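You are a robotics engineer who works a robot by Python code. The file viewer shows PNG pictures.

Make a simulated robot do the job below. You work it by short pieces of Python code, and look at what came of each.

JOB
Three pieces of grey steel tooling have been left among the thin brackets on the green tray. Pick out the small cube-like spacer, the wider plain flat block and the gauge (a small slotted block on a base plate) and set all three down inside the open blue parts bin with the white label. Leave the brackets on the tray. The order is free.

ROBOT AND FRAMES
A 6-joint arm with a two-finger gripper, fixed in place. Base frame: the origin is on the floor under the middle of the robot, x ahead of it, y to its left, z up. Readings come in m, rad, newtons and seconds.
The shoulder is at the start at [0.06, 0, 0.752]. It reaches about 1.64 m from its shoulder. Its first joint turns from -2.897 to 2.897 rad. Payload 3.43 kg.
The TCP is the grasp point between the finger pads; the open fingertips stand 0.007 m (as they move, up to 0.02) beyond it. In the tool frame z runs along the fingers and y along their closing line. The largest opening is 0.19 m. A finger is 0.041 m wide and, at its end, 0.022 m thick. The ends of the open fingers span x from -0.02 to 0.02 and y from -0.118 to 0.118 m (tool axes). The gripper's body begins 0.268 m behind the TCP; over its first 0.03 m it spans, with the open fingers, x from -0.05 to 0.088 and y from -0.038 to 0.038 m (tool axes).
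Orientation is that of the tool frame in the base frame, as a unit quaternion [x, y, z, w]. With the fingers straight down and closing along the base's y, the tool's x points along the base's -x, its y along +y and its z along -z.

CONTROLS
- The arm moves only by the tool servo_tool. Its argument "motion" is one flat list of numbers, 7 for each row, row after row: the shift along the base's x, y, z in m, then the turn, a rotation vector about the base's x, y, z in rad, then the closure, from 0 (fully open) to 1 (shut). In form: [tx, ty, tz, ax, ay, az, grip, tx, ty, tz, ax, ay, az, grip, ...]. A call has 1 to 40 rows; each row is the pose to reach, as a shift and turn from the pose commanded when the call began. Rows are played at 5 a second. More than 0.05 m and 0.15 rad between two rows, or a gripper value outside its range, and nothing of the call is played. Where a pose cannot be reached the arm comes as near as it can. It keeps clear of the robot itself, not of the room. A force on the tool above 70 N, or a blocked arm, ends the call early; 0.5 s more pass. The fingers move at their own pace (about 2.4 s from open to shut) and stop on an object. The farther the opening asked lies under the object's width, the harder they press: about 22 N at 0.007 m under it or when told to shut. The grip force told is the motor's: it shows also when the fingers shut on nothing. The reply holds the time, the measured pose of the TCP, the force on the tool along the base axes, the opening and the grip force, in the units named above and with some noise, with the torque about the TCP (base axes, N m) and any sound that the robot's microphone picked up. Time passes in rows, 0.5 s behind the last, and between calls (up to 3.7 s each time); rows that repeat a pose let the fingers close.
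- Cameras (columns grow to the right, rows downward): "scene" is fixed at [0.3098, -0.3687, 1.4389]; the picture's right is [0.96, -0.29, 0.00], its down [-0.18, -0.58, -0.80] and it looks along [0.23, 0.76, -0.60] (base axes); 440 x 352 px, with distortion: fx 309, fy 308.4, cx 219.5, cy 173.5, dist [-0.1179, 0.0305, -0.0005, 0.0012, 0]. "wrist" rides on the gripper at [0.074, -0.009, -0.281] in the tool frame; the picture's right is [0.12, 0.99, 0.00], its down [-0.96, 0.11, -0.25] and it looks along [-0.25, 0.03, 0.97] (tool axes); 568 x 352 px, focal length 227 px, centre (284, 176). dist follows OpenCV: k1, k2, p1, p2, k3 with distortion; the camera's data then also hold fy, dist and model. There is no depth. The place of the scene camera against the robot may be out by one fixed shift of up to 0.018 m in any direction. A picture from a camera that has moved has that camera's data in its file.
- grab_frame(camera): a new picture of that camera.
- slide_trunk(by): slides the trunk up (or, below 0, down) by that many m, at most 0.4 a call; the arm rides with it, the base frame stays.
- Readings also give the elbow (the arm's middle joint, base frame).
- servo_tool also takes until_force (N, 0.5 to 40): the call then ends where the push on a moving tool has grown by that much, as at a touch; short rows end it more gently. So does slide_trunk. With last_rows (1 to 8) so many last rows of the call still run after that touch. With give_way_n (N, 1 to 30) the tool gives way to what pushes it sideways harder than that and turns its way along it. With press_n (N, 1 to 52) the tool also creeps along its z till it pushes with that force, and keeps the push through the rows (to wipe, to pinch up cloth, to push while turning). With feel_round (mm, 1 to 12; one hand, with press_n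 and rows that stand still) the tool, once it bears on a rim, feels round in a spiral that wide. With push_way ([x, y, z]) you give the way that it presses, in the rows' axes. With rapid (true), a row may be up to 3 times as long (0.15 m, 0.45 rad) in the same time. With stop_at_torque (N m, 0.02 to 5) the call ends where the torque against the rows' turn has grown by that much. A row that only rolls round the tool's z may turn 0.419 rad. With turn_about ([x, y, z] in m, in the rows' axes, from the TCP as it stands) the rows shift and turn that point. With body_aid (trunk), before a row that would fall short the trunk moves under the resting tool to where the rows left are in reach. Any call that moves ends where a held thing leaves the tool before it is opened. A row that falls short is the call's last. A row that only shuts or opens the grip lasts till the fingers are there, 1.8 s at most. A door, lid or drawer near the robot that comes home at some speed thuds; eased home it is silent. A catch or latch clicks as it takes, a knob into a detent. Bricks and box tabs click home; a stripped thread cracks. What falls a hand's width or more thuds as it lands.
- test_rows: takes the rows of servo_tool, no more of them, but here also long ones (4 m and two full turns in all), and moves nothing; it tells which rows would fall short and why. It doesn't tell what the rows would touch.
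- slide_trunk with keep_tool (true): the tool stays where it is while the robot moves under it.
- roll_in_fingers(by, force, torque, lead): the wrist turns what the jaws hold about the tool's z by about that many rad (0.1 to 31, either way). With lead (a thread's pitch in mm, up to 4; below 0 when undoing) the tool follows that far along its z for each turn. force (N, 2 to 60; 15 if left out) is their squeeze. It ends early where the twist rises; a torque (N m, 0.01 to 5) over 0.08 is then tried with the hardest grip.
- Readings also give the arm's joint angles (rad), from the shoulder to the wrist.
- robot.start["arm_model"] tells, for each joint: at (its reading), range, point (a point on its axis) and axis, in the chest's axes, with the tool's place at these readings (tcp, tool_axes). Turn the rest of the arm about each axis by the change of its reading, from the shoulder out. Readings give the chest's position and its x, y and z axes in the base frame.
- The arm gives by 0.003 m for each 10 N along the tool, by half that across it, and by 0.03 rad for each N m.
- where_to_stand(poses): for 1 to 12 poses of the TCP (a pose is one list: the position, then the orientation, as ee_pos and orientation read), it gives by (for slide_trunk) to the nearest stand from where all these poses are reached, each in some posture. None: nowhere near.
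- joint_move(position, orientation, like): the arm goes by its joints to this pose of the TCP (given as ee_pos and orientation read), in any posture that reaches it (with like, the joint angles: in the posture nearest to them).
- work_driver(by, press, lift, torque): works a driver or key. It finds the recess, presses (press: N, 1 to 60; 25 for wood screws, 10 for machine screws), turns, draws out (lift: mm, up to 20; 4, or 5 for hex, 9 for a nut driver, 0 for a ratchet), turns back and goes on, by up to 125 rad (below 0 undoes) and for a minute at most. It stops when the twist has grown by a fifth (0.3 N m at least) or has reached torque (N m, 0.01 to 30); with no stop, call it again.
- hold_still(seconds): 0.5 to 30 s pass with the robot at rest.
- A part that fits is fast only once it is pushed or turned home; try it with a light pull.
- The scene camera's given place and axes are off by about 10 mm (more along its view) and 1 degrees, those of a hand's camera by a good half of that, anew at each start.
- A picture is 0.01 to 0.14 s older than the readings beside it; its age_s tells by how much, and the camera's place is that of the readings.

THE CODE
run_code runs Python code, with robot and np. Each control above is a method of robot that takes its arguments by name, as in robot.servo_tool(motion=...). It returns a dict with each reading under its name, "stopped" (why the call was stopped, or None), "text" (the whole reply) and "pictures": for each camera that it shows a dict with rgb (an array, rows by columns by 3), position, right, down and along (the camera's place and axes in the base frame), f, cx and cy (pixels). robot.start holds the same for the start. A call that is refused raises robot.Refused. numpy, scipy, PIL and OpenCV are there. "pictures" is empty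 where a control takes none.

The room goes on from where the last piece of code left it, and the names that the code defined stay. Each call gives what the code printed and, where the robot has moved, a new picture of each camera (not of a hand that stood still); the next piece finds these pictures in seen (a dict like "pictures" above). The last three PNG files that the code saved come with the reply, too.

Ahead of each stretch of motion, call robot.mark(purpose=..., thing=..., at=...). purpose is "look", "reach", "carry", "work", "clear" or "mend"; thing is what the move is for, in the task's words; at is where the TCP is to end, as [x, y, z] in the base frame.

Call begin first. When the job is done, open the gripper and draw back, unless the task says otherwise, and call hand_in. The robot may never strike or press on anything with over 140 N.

Request:
begin()

```text
The code runs in /workdir/runs/start0.
time: 0.0
ee_pos: [0.7266, 0.439, 1.0686]
orientation: [-0.001, 1.0, 0.002, 0.001]
wrist_force: [-0.4, 0.0, 0.6]
torque: [-0.01, 0.03, -0.01]
grip_width: 0.1901
finger_force: 0.0
joint angles: [-0.602, 0.372, 0.0, 1.131, -0.01, 1.644, 0.6]
elbow: [0.3093, 0.1683, 1.3936]
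trunk travel left (down, up): [-0.127, 0.113]
chest position: [-0.0002, -0.0094, 0.7538]
chest axes: [[1.0, 0.0, -0.0001], [0.0, 0.9999, 0.0126], [0.0001, -0.0126, 0.9999]]
at 0 s; pictures: scene, wrist
```

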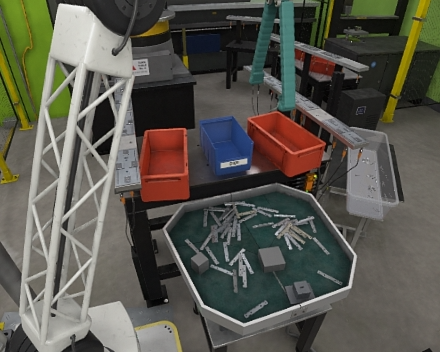

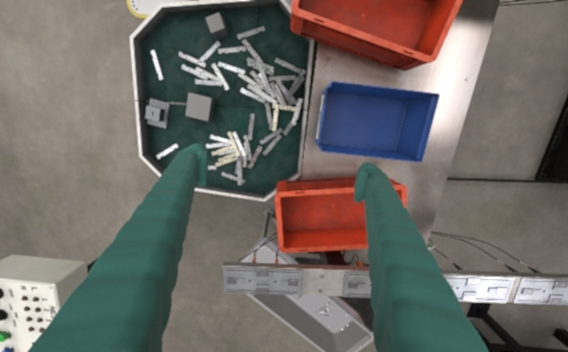

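```python
from PIL import Image
import cv2
S=robot.start
for k,v in S.items():
    if k!='pictures': print(k,v)
for k,p in S['pictures'].items():
    print(k,{a:b for a,b in p.items() if a!='rgb'})
def up(img,box,s,name):
    im=Image.fromarray(img).crop(box); im=im.resize((im.width*s,im.height*s),Image.BICUBIC); im.save(name)
up(S['pictures']['scene']['rgb'],(130,90,380,352),5,'a.png')
up(S['pictures']['wrist']['rgb'],(110,0,460,230),4,'b.png')
```

```text
stopped None
text time: 0.0
ee_pos: [0.7266, 0.439, 1.0686]
orientation: [-0.001, 1.0, 0.002, 0.001]
wrist_force: [-0.4, 0.0, 0.6]
torque: [-0.01, 0.03, -0.01]
grip_width: 0.1901
finger_force: 0.0
joint angles: [-0.602, 0.372, 0.0, 1.131, -0.01, 1.644, 0.6]
elbow: [0.3093, 0.1683, 1.3936]
trunk travel left (down, up): [-0.127, 0.113]
chest position: [-0.0002, -0.0094, 0.7538]
chest axes: [[1.0, 0.0, -0.0001], [0.0, 0.9999, 0.0126], [0.0001, -0.0126, 0.9999]]
time 0.0
ee_pos [0.7266, 0.439, 1.0686]
orientation [-0.001, 1.0, 0.002, 0.001]
wrist_force [-0.4, 0.0, 0.6]
torque [-0.01, 0.03, -0.01]
grip_width 0.1901
finger_force 0.0
joint angles [-0.602, 0.372, 0.0, 1.131, -0.01, 1.644, 0.6]
elbow [0.3093, 0.1683, 1.3936]
trunk travel left (down, up) [-0.127, 0.113]
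chest position [-0.0002, -0.0094, 0.7538]
chest axes [[1.0, 0.0, -0.0001], [0.0, 0.9999, 0.0126], [0.0001, -0.0126, 0.9999]]
arm_model {'at': [-0.60231, 0.37176, 0.0, 1.1315, -0.00977, 1.64445, 0.60057], 'range': [[-2.86234, 2.86234], [-1.46608, 2.05949], [0.0, 0.0], [0.03491, 2.56563], [-2.86234, 2.86234], [-2.00713, 2.00713], [-3.00197, 3.00197]], 'point': [[0.06, 0.0068, -0.2163], [0.0599, 0.0095, -0.002], [0.1235, 0.0556, 0.1953], [0.3082, 0.1883, 0.6378], [0.4404, 0.2798, 0.6953], [0.7269, 0.4771, 0.7163], [0.7269, 0.4754, 0.6463]], 'axis': [[0.0001, -0.0126, -0.9999], [-0.5665, 0.824, -0.0104], [0.0, 0.0, 0.0], [-0.5665, 0.824, -0.0104], [0.8222, 0.566, 0.0605], [-0.5659, 0.8242, -0.0203], [0.0006, -0.0241, -0.9997]], 'slides': [False, False, False, False, False, False, False], 'tcp': [0.7271, 0.467, 0.3014], 'tool_axes': [[-1.0, -0.001, -0.0006], [-0.001, 0.9997, -0.0241], [0.0006, -0.0241, -0.9997]]}
scene {'position': array([ 0.3098, -0.3687,  1.4389]), 'right': array([ 0.9561, -0.2931,  0.    ]), 'down': array([-0.177 , -0.5774, -0.797 ]), 'along': array([ 0.2336,  0.762 , -0.604 ]), 'f': 309.0, 'cx': 219.5, 'cy': 173.5, 'fy': 308.4, 'dist': array([-0.1179,  0.0305, -0.0005,  0.0012,  0.    ]), 'model': 'radial', 'age_s': 0.031}
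wrist {'position': array([0.6524, 0.4318, 1.3482]), 'right': array([-0.1223,  0.9925,  0.0011]), 'down': array([0.9613, 0.1182, 0.2492]), 'along': array([ 0.2472,  0.0316, -0.9684]), 'f': 226.9, 'cx': 284.0, 'cy': 176.0, 'age_s': 0.036}
at 0 s; pictures: a.png, b.png
```

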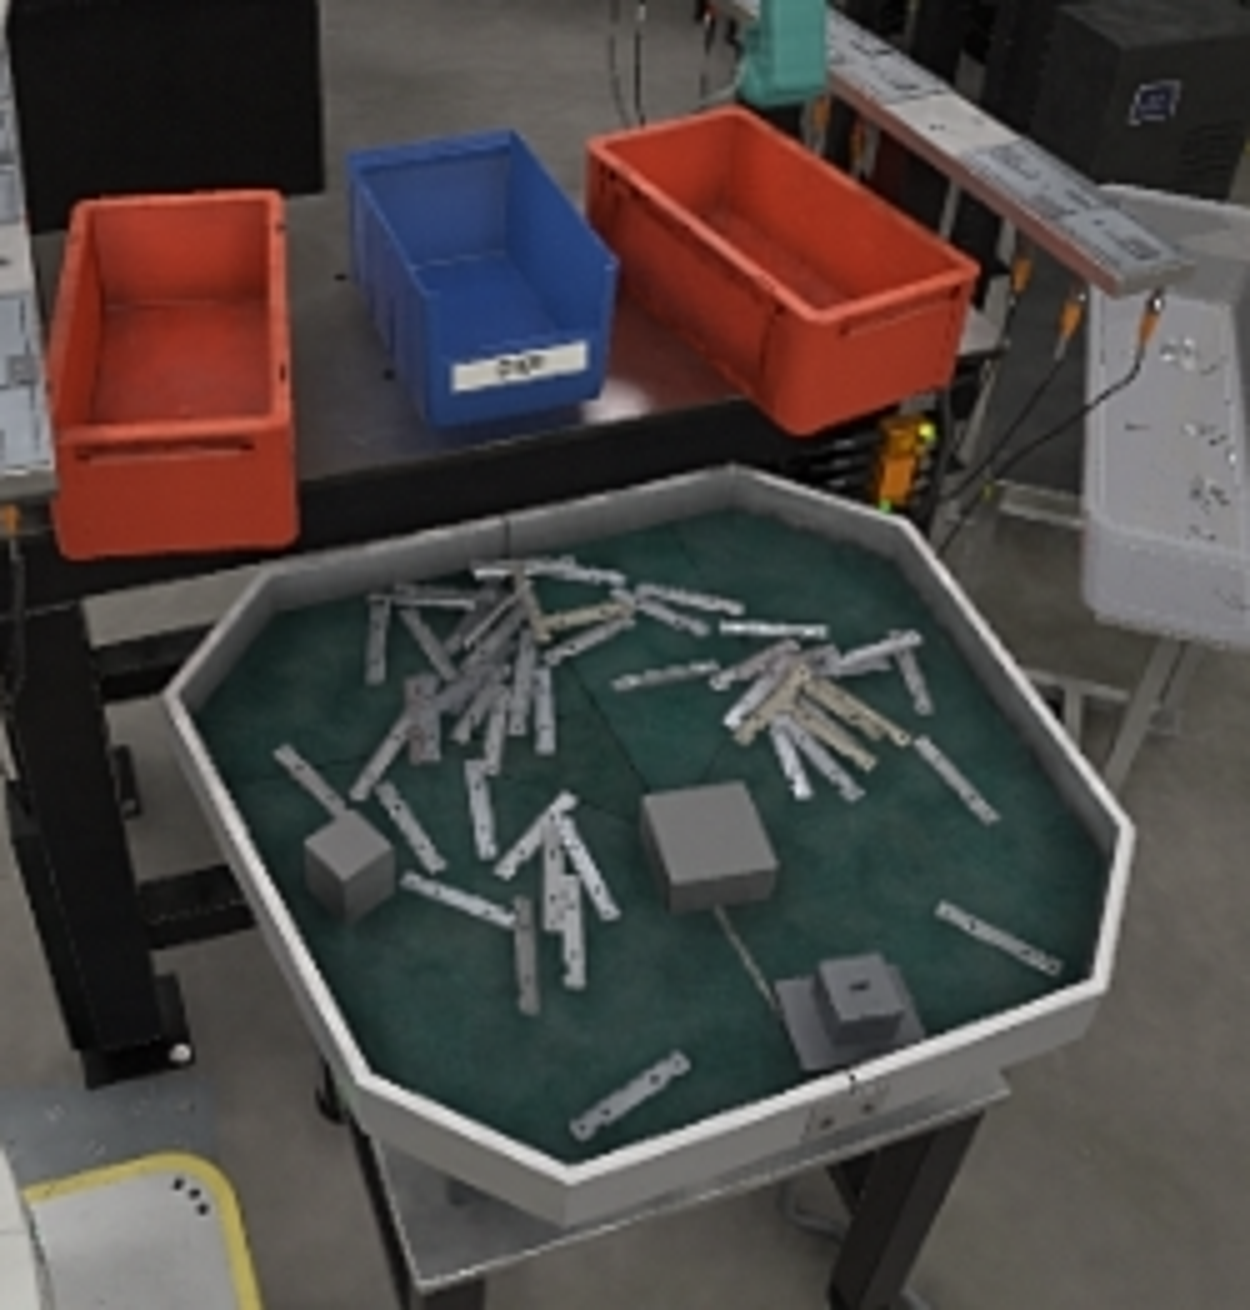

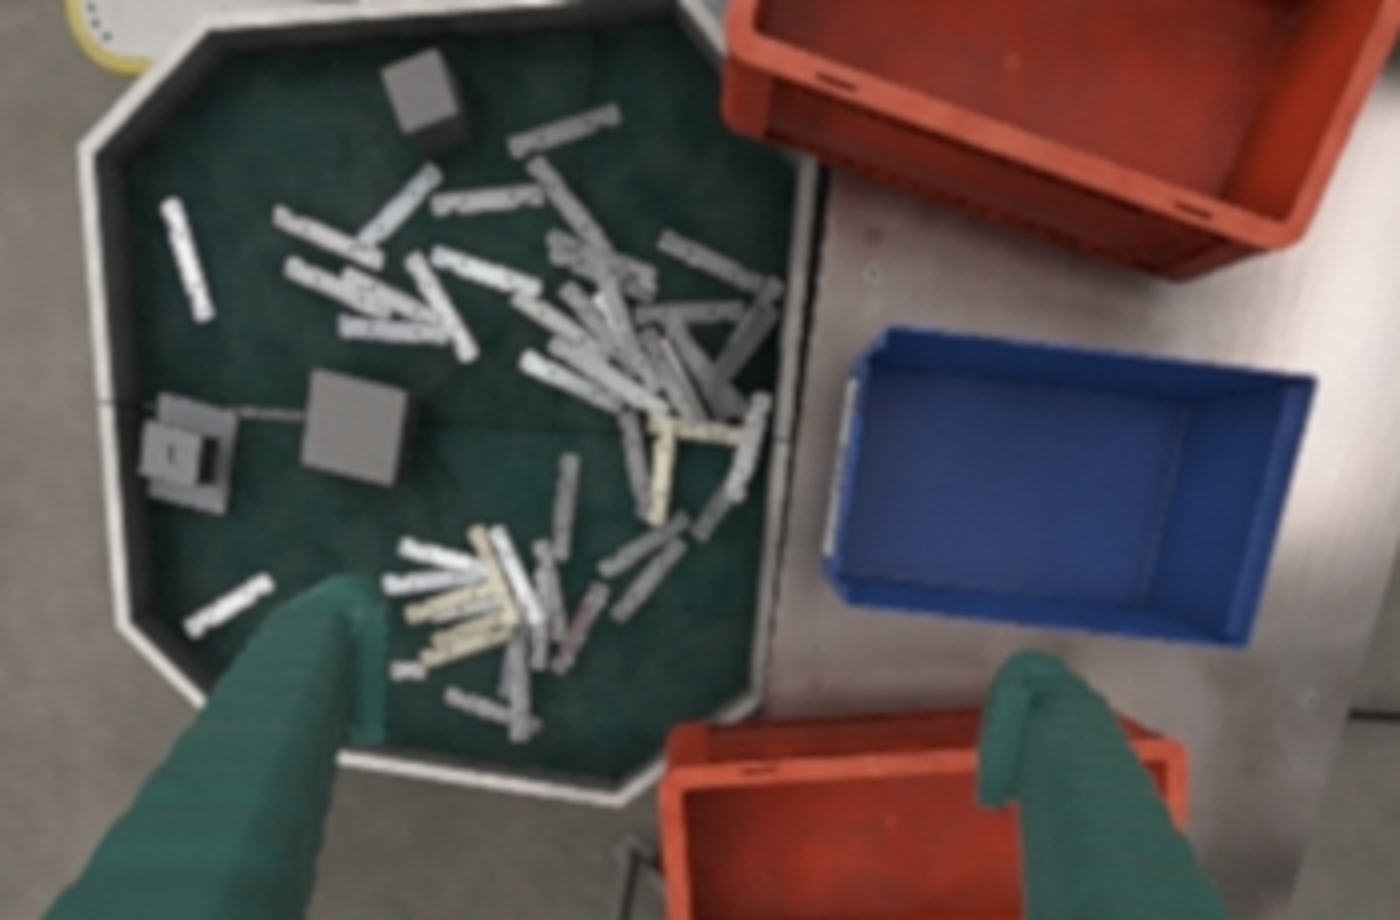

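```python
def grab(cam,n=8):
    ims=[]
    for i in range(n):
        r=robot.grab_frame(camera=cam); p=r['pictures'][cam]; ims.append(p['rgb'].astype(float))
    p=dict(p); p['rgb']=np.clip(np.mean(ims,0),0,255).astype(np.uint8); p['f32']=np.mean(ims,0); return p
sc0=grab('scene'); wr0=grab('wrist')
print({a:b for a,b in wr0.items() if a not in('rgb','f32')})
from PIL import ImageDraw
def zoom(p,box,s,gain=1.0,step=5,pts=None):
    a=np.clip(p['rgb'].astype(float)*gain,0,255).astype(np.uint8)
    im=Image.fromarray(a).crop(box); im=im.resize((im.width*s,im.height*s),Image.BICUBIC)
    d=ImageDraw.Draw(im)
    for u in range(box[0],box[2]):
        if u%step==0:
            x=(u-box[0]+.5)*s; d.line([x,0,x,6],fill=(255,255,0)); 
            if u%(2*step)==0: d.text((x-8,8),str(u),fill=(255,255,0))
    for v in range(box[1],box[3]):
        if v%step==0:
            y=(v-box[1]+.5)*s; d.line([0,y,6,y],fill=(255,255,0)); 
            if v%(2*step)==0: d.text((8,y-5),str(v),fill=(255,255,0))
    if pts is not None:
        for poly in pts:
            q=[((u-box[0]+.5)*s,(v-box[1]+.5)*s) for u,v in poly]
            if len(q)>1: d.line(q,fill=(255,0,0),width=1)
            else: d.ellipse([q[0][0]-2,q[0][1]-2,q[0][0]+2,q[0][1]+2],outline=(255,0,0))
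    return im
def sheet(ims,name,cols=3):
    w=max(i.width for i in ims);h=max(i.height for i in ims);rows=(len(ims)+cols-1)//cols
    o=Image.new('RGB',(w*cols,h*rows))
    for k,i in enumerate(ims): o.paste(i,(w*(k%cols),h*(k//cols)))
    o.save(name)
sheet([zoom(sc0,(180,243,220,283),12,1.5),zoom(sc0,(252,240,292,280),12,1.5),zoom(sc0,(280,272,320,312),12,1.5),
       zoom(wr0,(196,6,236,46),12,1.5),zoom(wr0,(179,87,219,127),12,1.5),zoom(wr0,(137,94,177,134),12,1.5)],'a.png')
```

```text
{'position': array([0.6524, 0.4318, 1.3482]), 'right': array([-0.1223,  0.9925,  0.0011]), 'down': array([0.9613, 0.1182, 0.2492]), 'along': array([ 0.2472,  0.0316, -0.9684]), 'f': 226.9, 'cx': 284.0, 'cy': 176.0, 'age_s': 0.036}
at 0 s; pictures: a.png
```

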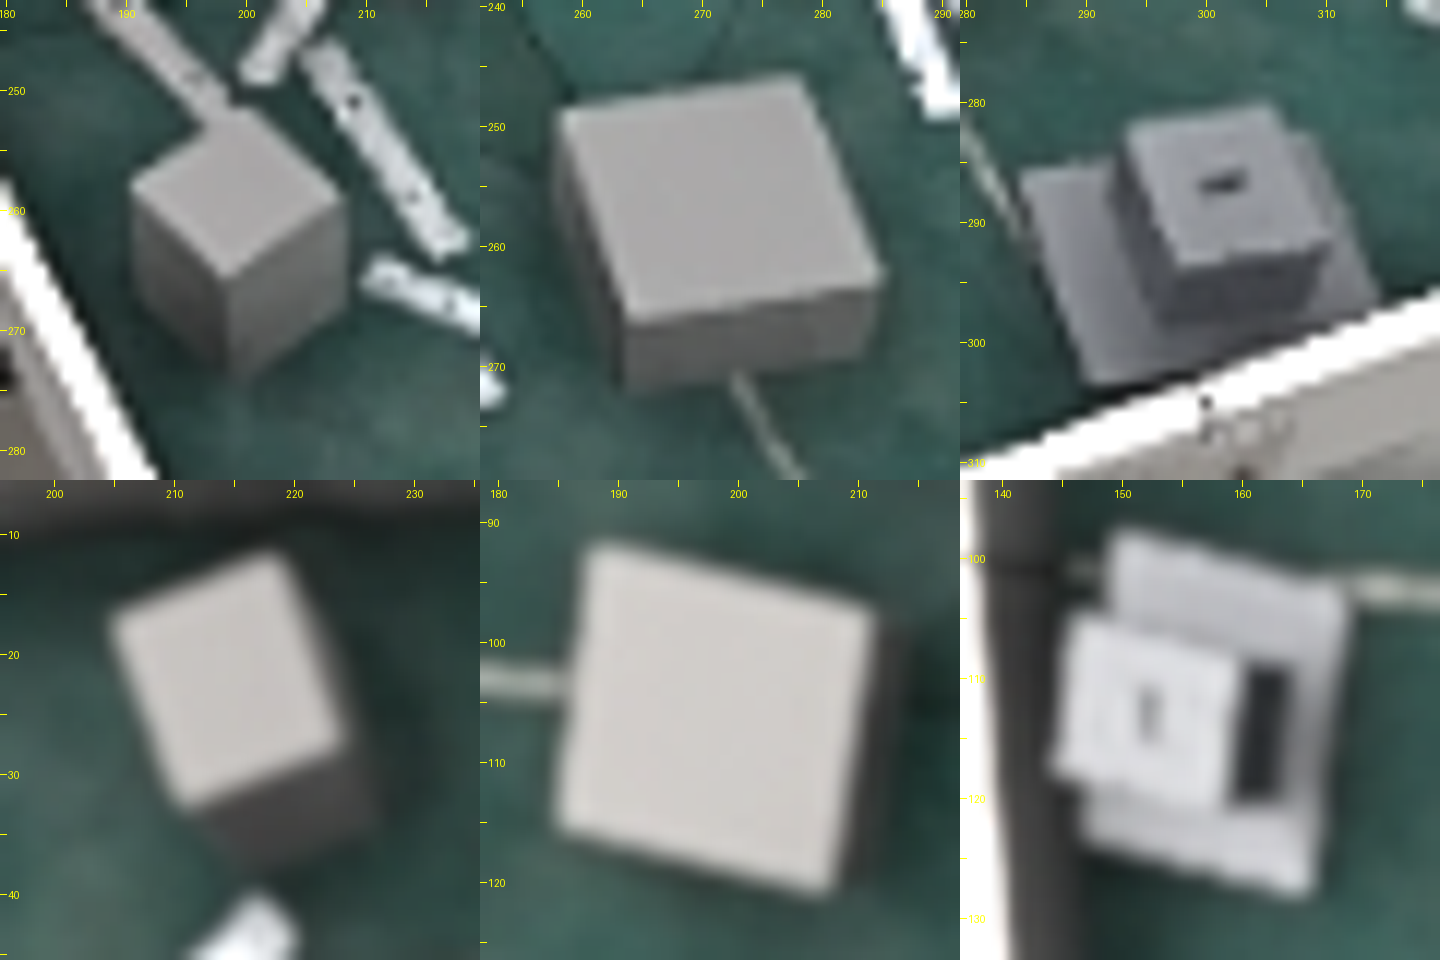

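```python
def ray(p,uv):
    f=p['f'];fy=p.get('fy',f)
    if 'dist' in p:
        K=np.array([[f,0,p['cx']],[0,fy,p['cy']],[0,0,1]])
        x,y=cv2.undistortPoints(np.array([[uv]],float),K,np.array(p['dist']))[0,0]
    else: x=(uv[0]-p['cx'])/f;y=(uv[1]-p['cy'])/f
    d=np.array(p['right'])*x+np.array(p['down'])*y+np.array(p['along']); return np.array(p['position']),d/np.linalg.norm(d)
def proj(p,X):
    X=np.atleast_2d(X)-p['position']; c=X@np.array([p['right'],p['down'],p['along']]).T
    x=c[:,0]/c[:,2];y=c[:,1]/c[:,2]
    if 'dist' in p:
        k1,k2,p1,p2,k3=p['dist'];r2=x*x+y*y;g=1+k1*r2+k2*r2*r2
        x,y=x*g+2*p1*x*y+p2*(r2+2*x*x),y*g+p1*(r2+2*y*y)+2*p2*x*y
    return np.stack([p['cx']+p['f']*x,p['cy']+p.get('fy',p['f'])*y],1)
def tri(obs):
    A=np.zeros((3,3));b=np.zeros(3);rs=[ray(p,uv) for p,uv in obs]
    for o,d in rs:
        M=np.eye(3)-np.outer(d,d);A+=M;b+=M@o
    X=np.linalg.solve(A,b); return X,max(np.linalg.norm(np.cross(X-o,d)) for o,d in rs)
def onz(p,uv,z):
    o,d=ray(p,uv); return o+d*(z-o[2])/d[2]
def px(box,xy,s=12,off=(0,0)): return (box[0]+(xy[0]-off[0])/s-.5,box[1]+(xy[1]-off[1])/s-.5)
np.set_printoptions(precision=4,suppress=True)
C={}
for nm,bs,bw,ox,prs in [('cube',(180,243),(196,6),0,[((226,277),(108,617)),((131,185),(275,547)),((238,104),(344,745)),((343,201),(183,810)),((345,298),(245,885))]),
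 ('block',(252,240),(179,87),480,[((631,320),(590,538)),((558,110),(876,607)),((800,74),(833,898)),((884,277),(553,827))]),
 ('gauge',(280,272),(137,94),960,[((1180,265),(1072,610)),((1124,123),(1243,655)),((1270,102),(1225,812)),((1332,242),(1052,772)),((1018,172),(1352,592)),((1088,385),(1114,525)),((1310,133),(1313,897))])]:
    C[nm]=[(px(bs,a,off=(ox,0)),px(bw,b,off=(ox,480))) for a,b in prs]
    print(nm)
    for a,b in C[nm]: print(tri([(sc0,a),(wr0,b)]))
sheet([zoom(sc0,(192,108,262,182),10,1.5),zoom(wr0,(305,70,445,170),6,1.5)],'a.png',2)
```

```text
cube
(array([0.4177, 0.1919, 0.6577]), np.float64(0.0030294677416499312))
(array([0.4003, 0.2275, 0.6573]), np.float64(0.002086038068262858))
(array([0.4351, 0.2452, 0.6563]), np.float64(0.0038655962643828557))
(array([0.4529, 0.2089, 0.6542]), np.float64(0.0029603415306208624))
(array([0.4537, 0.2105, 0.6096]), np.float64(0.003912605060005121))
block
(array([0.6118, 0.1432, 0.6408]), np.float64(0.0010128754090308017))
(array([0.6197, 0.213 , 0.6407]), np.float64(0.0004861003376104564))
(array([0.6899, 0.2053, 0.6392]), np.float64(0.0016350332352105658))
(array([0.681 , 0.1354, 0.6406]), np.float64(0.0016881053371781934))
gauge
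(array([0.6641, 0.0228, 0.6454]), np.float64(0.0004903347885449554))
(array([0.6699, 0.0635, 0.6437]), np.float64(0.00023285799985536744))
(array([0.7084, 0.058 , 0.6425]), np.float64(0.0006302541055002532))
(array([0.703 , 0.0168, 0.6448]), np.float64(0.0013291708924408222))
(array([0.6515, 0.0755, 0.6132]), np.float64(0.0002783167650075589))
(array([0.6419, 0.0159, 0.6139]), np.float64(0.000902699236967924))
(array([0.7301, 0.0638, 0.6101]), np.float64(0.0008239784066955637))
at 0 s; pictures: a.png
```

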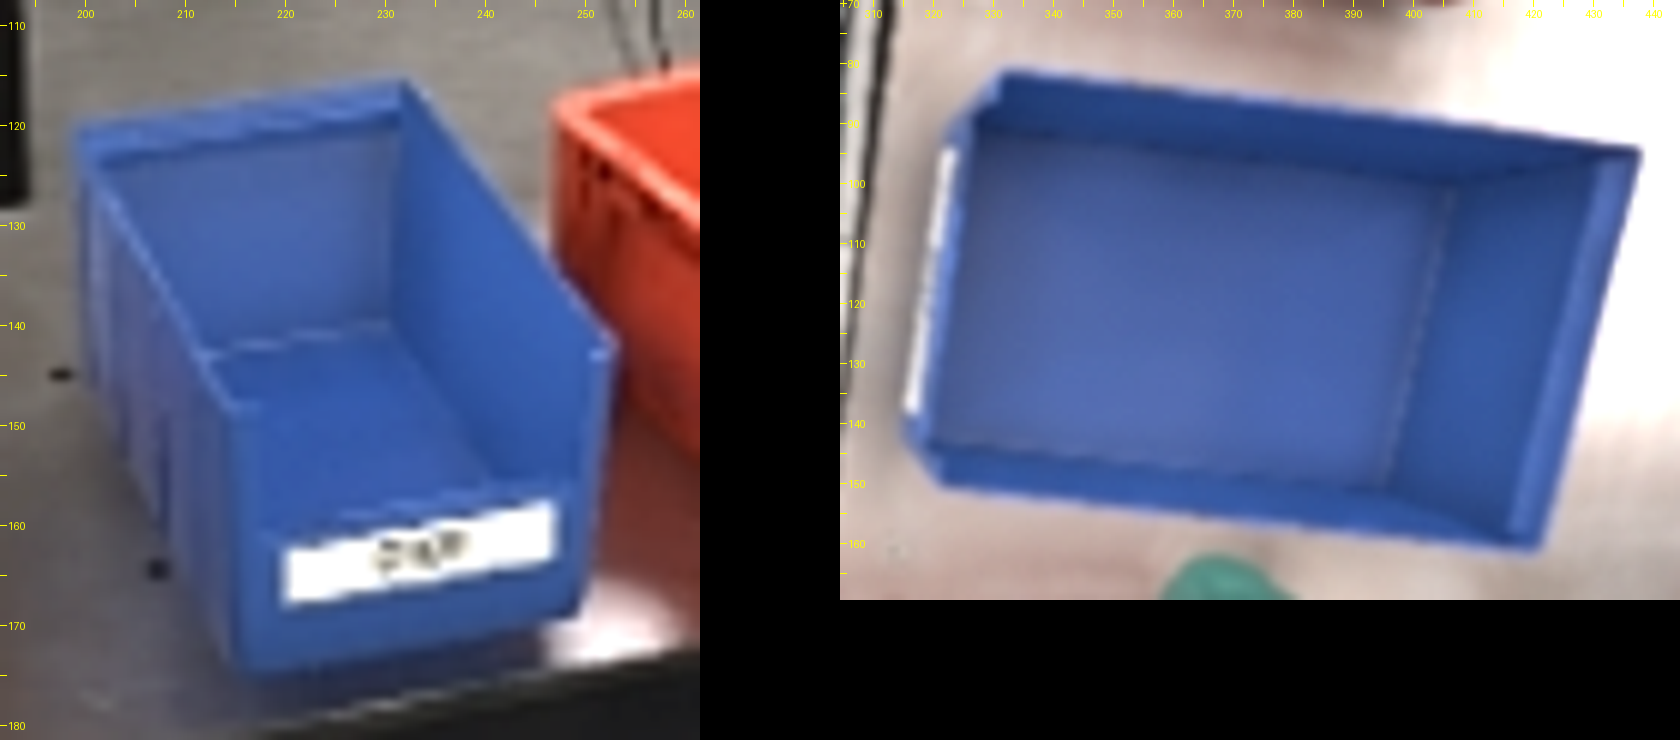

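```python
bs=(192,108);bw=(305,70)
C['bin']=[(px(bs,a,10),px(bw,b,6,(840,0))) for a,b in [((75,128),(1641,148)),((408,79),(1541,552)),((617,345),(940,486)),((230,409),(1002,70)),((388,323),(1385,487)),((283,550),(947,148)),((553,499),(909,413))]]
for a,b in C['bin']: print(tri([(sc0,a),(wr0,b)]))
print('rim')
C['rim']=[(px((130,90),a,5),px((110,0),b,4)) for a,b in [((570,1175),(85,150)),((362,1080),(212,37)),((1102,983),(122,622)),((730,470),(620,800)),((855,1080),(103,402)),((507,522),(782,440))]]
for a,b in C['rim']: print(tri([(sc0,a),(wr0,b)]))
sheet([zoom(sc0,(230,0,330,130),7,1.5,10),zoom(wr0,(140,120,440,260),3,1.5,10)],'a.png',2)
Image.fromarray(sc0['rgb']).resize((1320,1056),Image.BICUBIC).save('b.png')
```

```text
(array([0.5648, 0.7457, 0.8489]), np.float64(0.0016104527322573163))
(array([0.709 , 0.7487, 0.8493]), np.float64(9.646576810259508e-05))
(array([0.7121, 0.5225, 0.8489]), np.float64(9.929197240568038e-06))
(array([0.5663, 0.5213, 0.8482]), np.float64(0.002211513085259177))
(array([0.7014, 0.7443, 0.7329]), np.float64(0.00039962774125033065))
(array([0.5856, 0.5164, 0.7863]), np.float64(0.003241341343195168))
(array([0.6899, 0.5167, 0.7887]), np.float64(0.0016538185155738742))
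rim
(array([ 0.4869, -0.0151,  0.6417]), np.float64(0.0025379248507512624))
(array([0.4008, 0.0714, 0.6359]), np.float64(0.007302703284487092))
(array([ 0.8221, -0.003 ,  0.6418]), np.float64(0.0018365372341819352))
(array([0.8266, 0.4174, 0.7306]), np.float64(0.05723669914638099))
(array([ 0.6557, -0.0109,  0.6404]), np.float64(0.00040982265496208945))
(array([0.6209, 0.492 , 0.6458]), np.float64(0.0006175712533138508))
at 0 s; pictures: a.png, b.png
```

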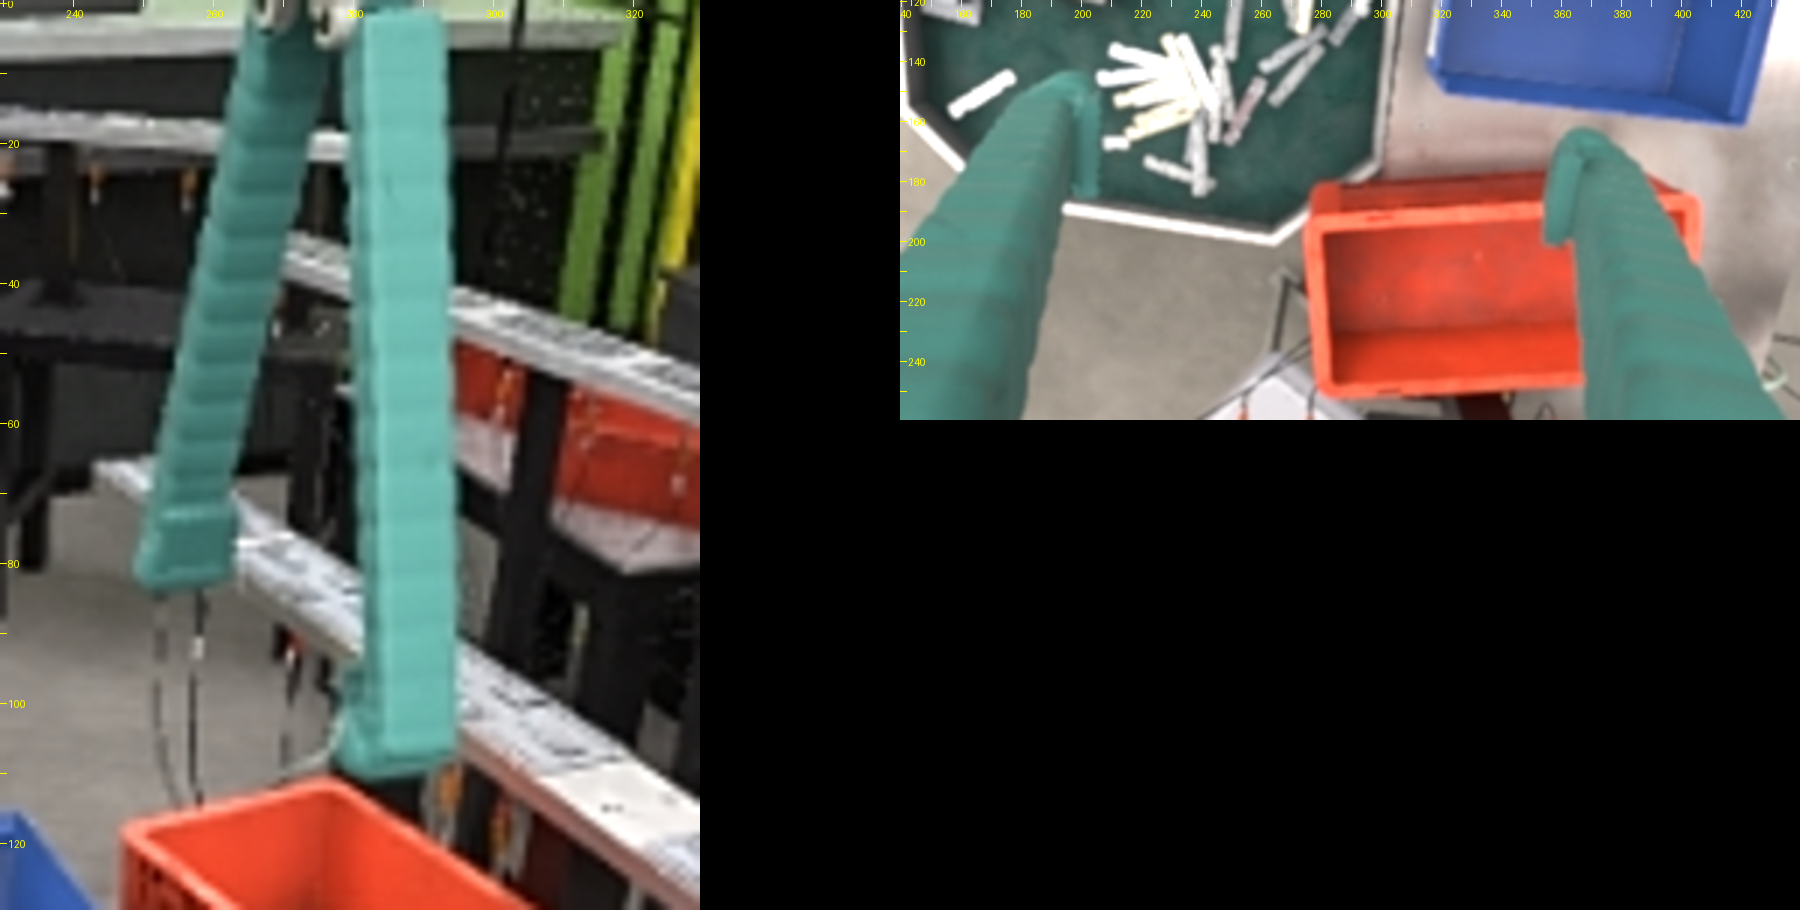

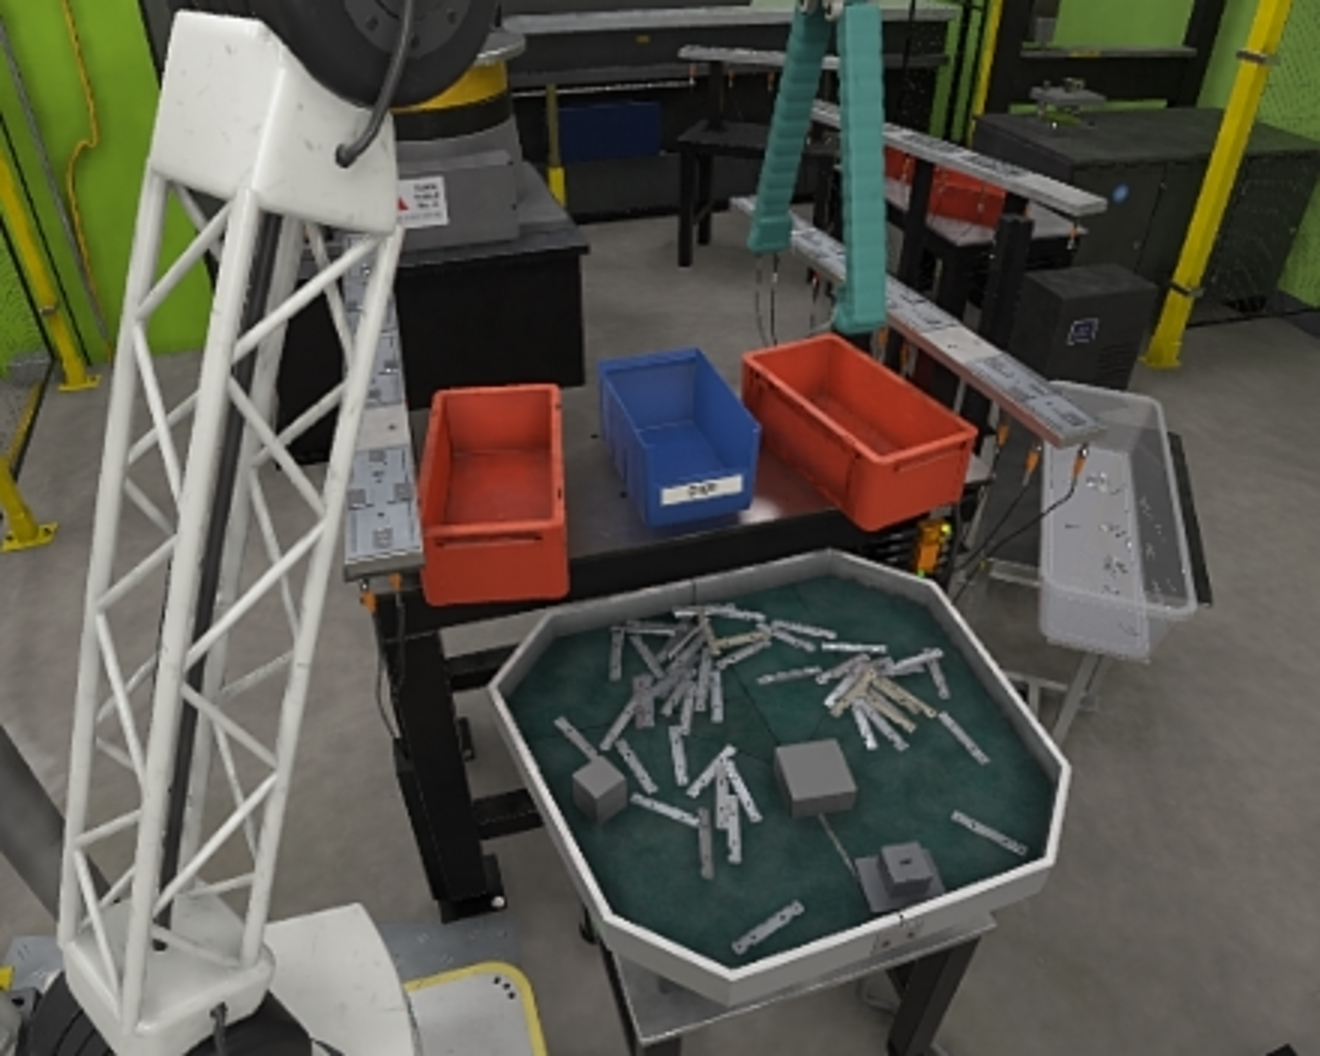

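```python
from scipy.spatial.transform import Rotation as R
def topmap(p,z,x0,x1,y0,y1,res=0.0005,gain=1.5,polys=(),grid=0.02):
    xs=np.arange(x0,x1,res);ys=np.arange(y1,y0,-res);X,Y=np.meshgrid(xs,ys)
    uv=proj(p,np.stack([X.ravel(),Y.ravel(),np.full(X.size,z)],1)).astype(np.float32)
    a=cv2.remap(p['rgb'],uv[:,0].reshape(X.shape),uv[:,1].reshape(X.shape),cv2.INTER_CUBIC)
    im=Image.fromarray(np.clip(a*gain,0,255).astype(np.uint8));d=ImageDraw.Draw(im)
    for x in np.arange(np.ceil(x0/grid)*grid,x1,grid): d.line([(x-x0)/res,0,(x-x0)/res,8],fill=(255,255,0)); d.text(((x-x0)/res-10,10),'%.2f'%x,fill=(255,255,0))
    for y in np.arange(np.ceil(y0/grid)*grid,y1,grid): d.line([0,(y1-y)/res,8,(y1-y)/res],fill=(255,255,0)); d.text((10,(y1-y)/res-5),'%.2f'%y,fill=(255,255,0))
    for P in polys: d.line([((q[0]-x0)/res,(y1-q[1])/res) for q in list(P)+[P[0]]],fill=(255,0,0))
    return im
def rect(c,yaw,sx,sy,z=0,oy=0):
    a=np.array([np.cos(yaw),np.sin(yaw),0]);b=np.array([-np.sin(yaw),np.cos(yaw),0]);c=np.array([c[0],c[1],z])+oy*b
    return np.array([c+i*a*sx/2+j*b*sy/2 for i,j in[(-1,-1),(-1,1),(1,1),(1,-1)]])
def fing(c,yaw,w,z=0): return [rect(c,yaw,.041,.022,z,s*(w/2+.011)) for s in(-1,1)]
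rad=np.radians
pl=fing((.6506,.174),rad(-6.5),.10)+fing((.4265,.218),rad(26),.06)+fing((.686,.040),rad(82),.065)
topmap(wr0,.61,.34,.92,-.04,.52,.0006,polys=pl).save('a.png')
topmap(wr0,.642,.34,.92,-.04,.52,.0006,polys=pl).save('b.png')
R0=R.from_quat([0,1,0,0])
def ori(yaw): return R.from_rotvec([0,0,yaw])*R0
print(robot.where_to_stand(poses=[list(p)+list(ori(rad(y)).as_quat()) for p,y in [((.65,.174,.63),-6),((.4265,.218,.63),26),((.686,.04,.63),82),((.686,.04,.63),-98),((.66,.67,.75),0),((.64,.57,.75),90),((.66,.67,.92),0)]])['text'])
```

```text
by: 0.0
at 0 s; pictures: scene, wrist, a.png, b.png
```

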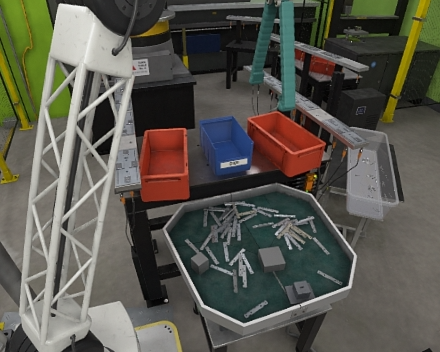

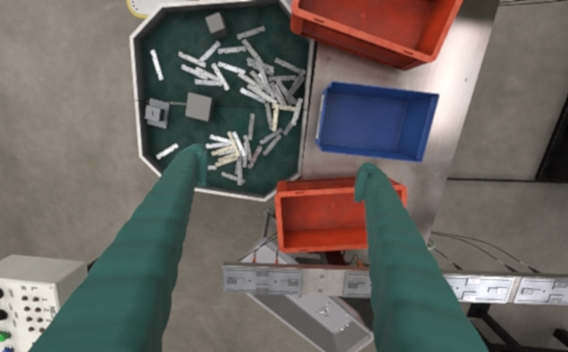

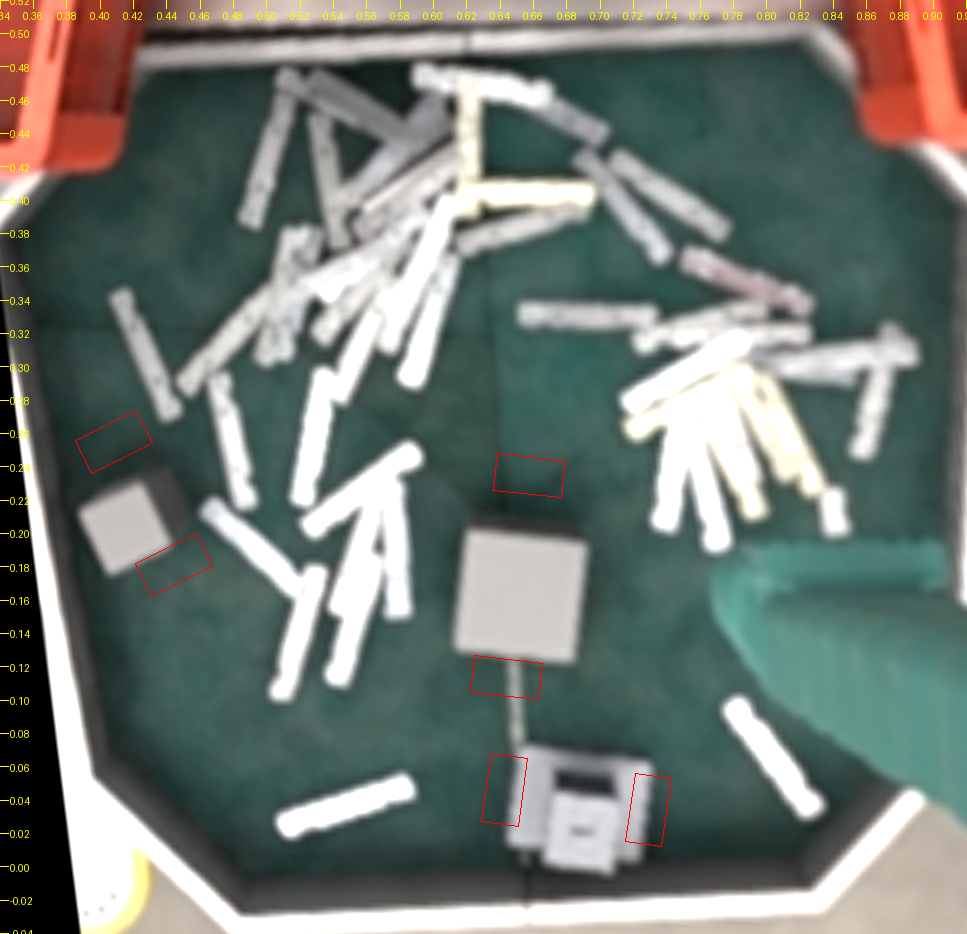

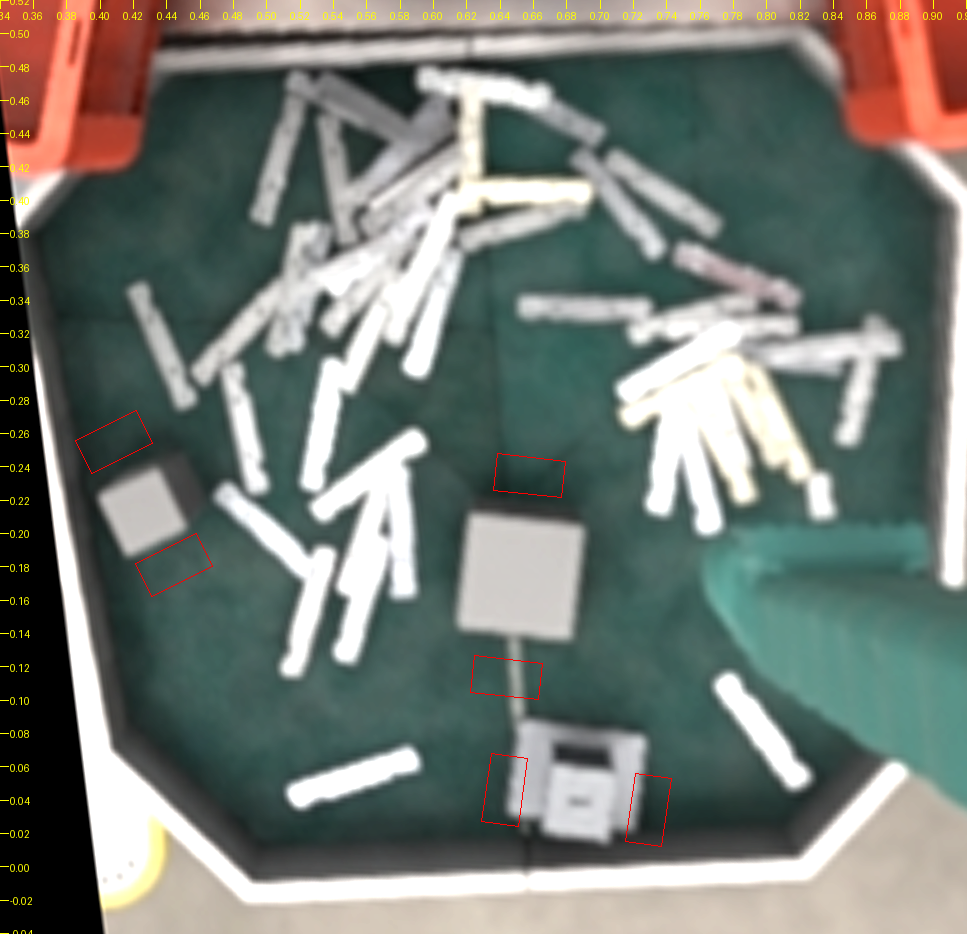

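```python
from scipy.interpolate import splprep,splev
cmd={'p':np.array(S['ee_pos']),'R':R.from_quat(S['orientation']),'g':0.0}
def G(w): return float(np.clip(1-w/0.19,0,1))
def rounded(pts,r):
    pts=[np.array(p,float) for p in pts];out=[pts[0]]
    for i in range(1,len(pts)-1):
        a,b,c=pts[i-1:i+2];ri=r[i-1] if hasattr(r,'__len__') else r
        la=np.linalg.norm(a-b);lc=np.linalg.norm(c-b)
        A=b+(a-b)/la*min(ri,la*(.9 if i==1 else .5));Cc=b+(c-b)/lc*min(ri,lc*(.9 if i==len(pts)-2 else .5))
        for t in np.linspace(0,1,15): out.append((1-t)**2*A+2*t*(1-t)*b+t*t*Cc)
    out.append(pts[-1]);return np.array(out)
def sm(x): x=np.clip(x,0,1);return x*x*(3-2*x)
def plan(pts,yaw=None,g=None,v=0.18,r=0.06,turn=(0,1),gw=(0,1),nmin=3,Rt=None):
    P=rounded([cmd['p']]+list(pts),r);s=np.r_[0,np.cumsum(np.linalg.norm(np.diff(P,axis=0),axis=1))];L=s[-1]
    R1=Rt if Rt is not None else (cmd['R'] if yaw is None else ori(yaw));rv=(R1*cmd['R'].inv()).as_rotvec();g1=cmd['g'] if g is None else g
    n=int(min(40,max(nmin,np.ceil(L/v*5/0.75),np.ceil(np.linalg.norm(rv)*2.0/(turn[1]-turn[0])/0.14))))
    t=(np.arange(n)+.5)/n;w=np.minimum(sm(t/.25),sm((1-t)/.25))+.03;u=np.cumsum(w)/w.sum()
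    rows=[]
    for k in u:
        p=np.array([np.interp(k*L,s,P[:,j]) for j in range(3)])
        rows.append(list(p-cmd['p'])+list(rv*sm((k-turn[0])/(turn[1]-turn[0])))+[cmd['g']+(g1-cmd['g'])*float(np.clip((k-gw[0])/(gw[1]-gw[0]),0,1))])
    return np.array(rows),dict(p=P[-1],R=R1,g=g1)
def go(pts,kw={},test=False,**k):
    rows,new=plan(pts,**k);m=[float(x) for x in rows.ravel()]
    if test: print(len(rows),robot.test_rows(motion=m)['text']);return
    r=robot.servo_tool(motion=m,**kw);cmd.update(new)
    if r['stopped']: cmd['p']=np.array(r['ee_pos'])
    print(r['text']);return r
go([(.6506,.174,.80),(.6506,.174,.715)],yaw=rad(-6.5),g=G(.105),test=True)
robot.mark(purpose='reach',thing='wider plain flat block',at=[.6506,.174,.632])
r=go([(.6506,.174,.80),(.6506,.174,.715)],yaw=rad(-6.5),g=G(.105),v=.2)
wr1=grab('wrist');sc1=grab('scene')
zoom(wr1,(150,20,420,260),4,1.5,10).save('a.png')
zoom(sc1,(220,150,340,320),6,1.5,10).save('b.png')
```

```text
18 every row is in reach
time: 4.2
ee_pos: [0.6503, 0.1777, 0.713]
orientation: [0.058, 0.998, -0.002, -0.002]
wrist_force: [0.5, 0.3, 0.3]
torque: [-0.02, -0.03, 0.0]
grip_width: 0.1052
finger_force: 0.0
joint angles: [-0.316, 0.23, 0.0, 2.066, -0.019, 0.852, 0.443]
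elbow: [0.2595, 0.0652, 1.4308]
joints allow a turn about the tool's z of: [2.618, -3.316]
trunk travel left (down, up): [-0.127, 0.113]
chest position: [-0.0002, -0.0094, 0.7537]
chest axes: [[1.0, 0.0, -0.0001], [0.0, 0.9999, 0.0127], [0.0001, -0.0127, 0.9999]]
at 4 s; pictures: scene, wrist, a.png, b.png
```

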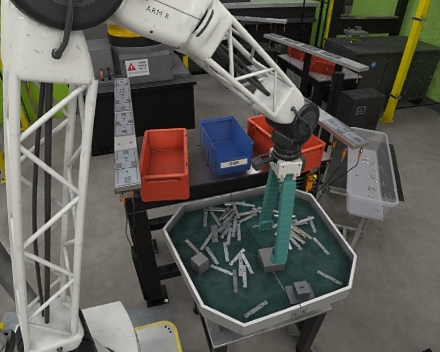

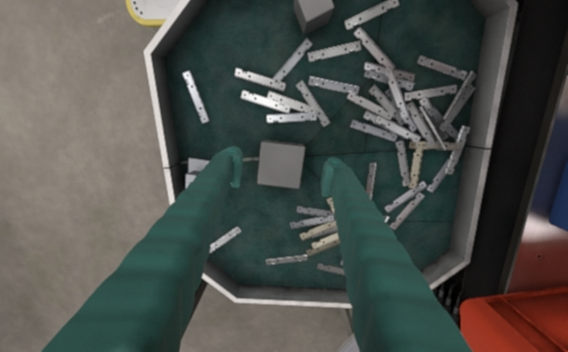

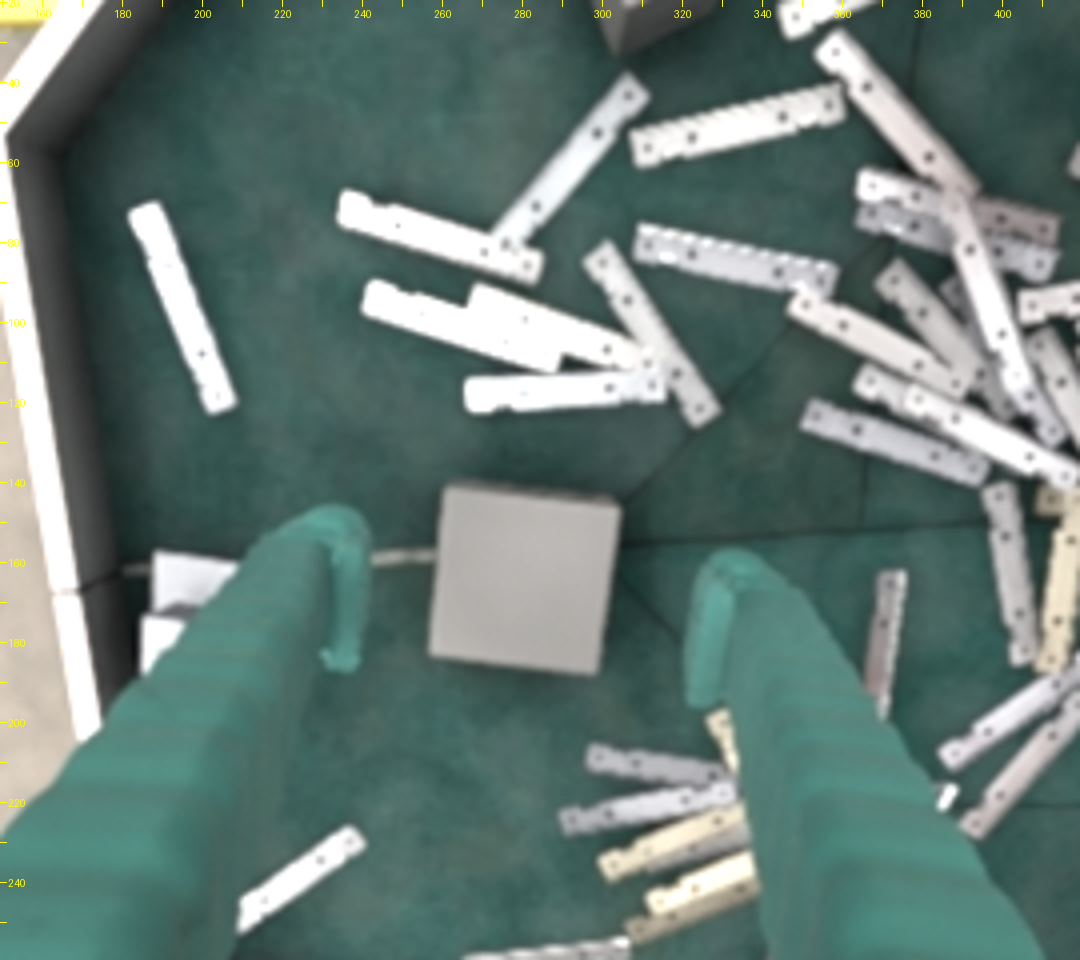

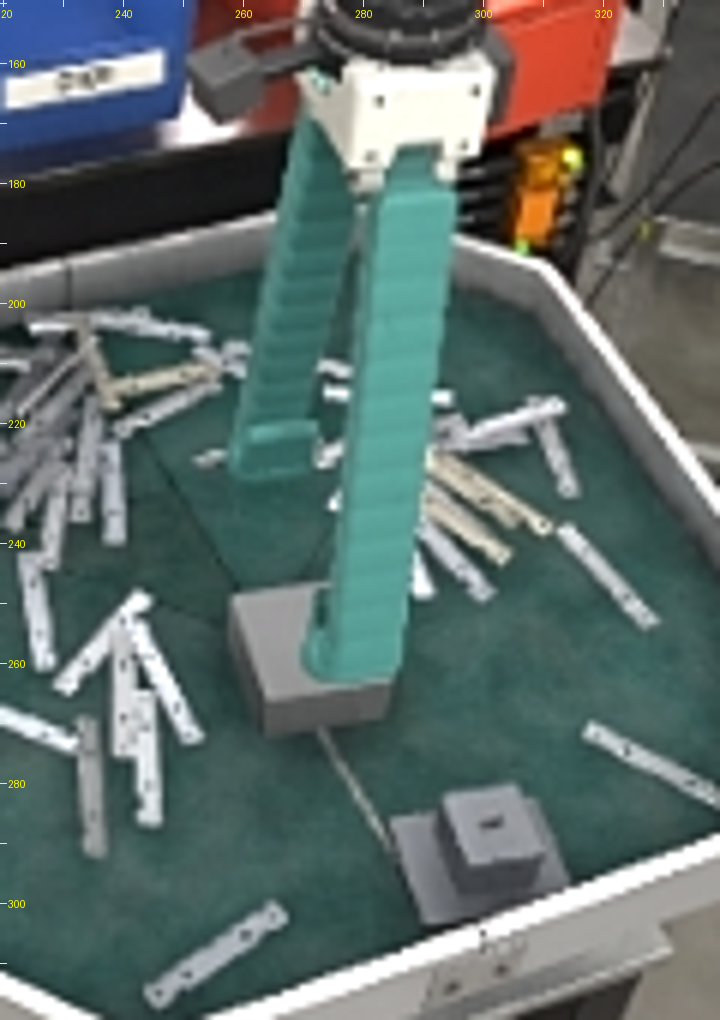

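```python
print({a:b for a,b in wr1.items() if a not in('rgb','f32')})
print({a:b for a,b in r['pictures']['wrist'].items() if a not in('rgb','f32')})
print(robot.grab_frame(camera='wrist')['text'])
b1=[px((150,20),q,4) for q in [(445,485),(622,505),(598,675),(429,655)]]
for (a,b),c in zip(C['block'],b1): print(tri([(wr0,b),(wr1,c)]),tri([(sc0,a),(wr1,c)]))
sheet([topmap(p,.61,.40,.90,-.02,.50,.0008,gain=1.1) for p in (wr0,wr1,sc0)],'a.png')
```

```text
{'position': array([0.5766, 0.1786, 0.9933]), 'right': array([-0.0035,  1.    , -0.0043]), 'down': array([0.9696, 0.0044, 0.2446]), 'along': array([ 0.2447, -0.0032, -0.9696]), 'f': 226.9, 'cx': 284.0, 'cy': 176.0, 'age_s': 0.036}
Traceback (most recent call last):
  File "code7", line 3, in <module>
    print({a:b for a,b in r['pictures']['wrist'].items() if a not in('rgb','f32')})
                          ~~~~~~~~~~~~~^^^^^^^^^
KeyError: 'wrist'
at 4 s; pictures: none, as the robot has not moved
```

```python
print(robot.grab_frame(camera='wrist')['text'])
b1=[px((150,20),q,4) for q in [(445,485),(622,505),(598,675),(429,655)]]
for (a,b),c in zip(C['block'],b1): print(tri([(wr0,b),(wr1,c)]),tri([(sc0,a),(wr1,c)]))
sheet([topmap(p,.61,.40,.90,-.02,.50,.0008,gain=1.1) for p in (wr0,wr1,sc0)],'a.png')
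```

```text
taken
(array([0.6113, 0.1401, 0.633 ]), np.float64(0.0010579470131048577)) (array([0.6095, 0.1416, 0.6438]), np.float64(0.00016741107869706494))
(array([0.619 , 0.2103, 0.6314]), np.float64(0.0008692288142692589)) (array([0.6168, 0.2092, 0.6463]), np.float64(0.0003439308359477308))
(array([0.6909, 0.202 , 0.6286]), np.float64(0.0013073429977092871)) (array([0.6851, 0.2015, 0.6451]), np.float64(0.00041093591084128415))
(array([0.682 , 0.1312, 0.6301]), np.float64(0.0013247923796225259)) (array([0.6773, 0.1337, 0.644 ]), np.float64(0.00039917112507161065))
at 4 s; pictures: a.png
```

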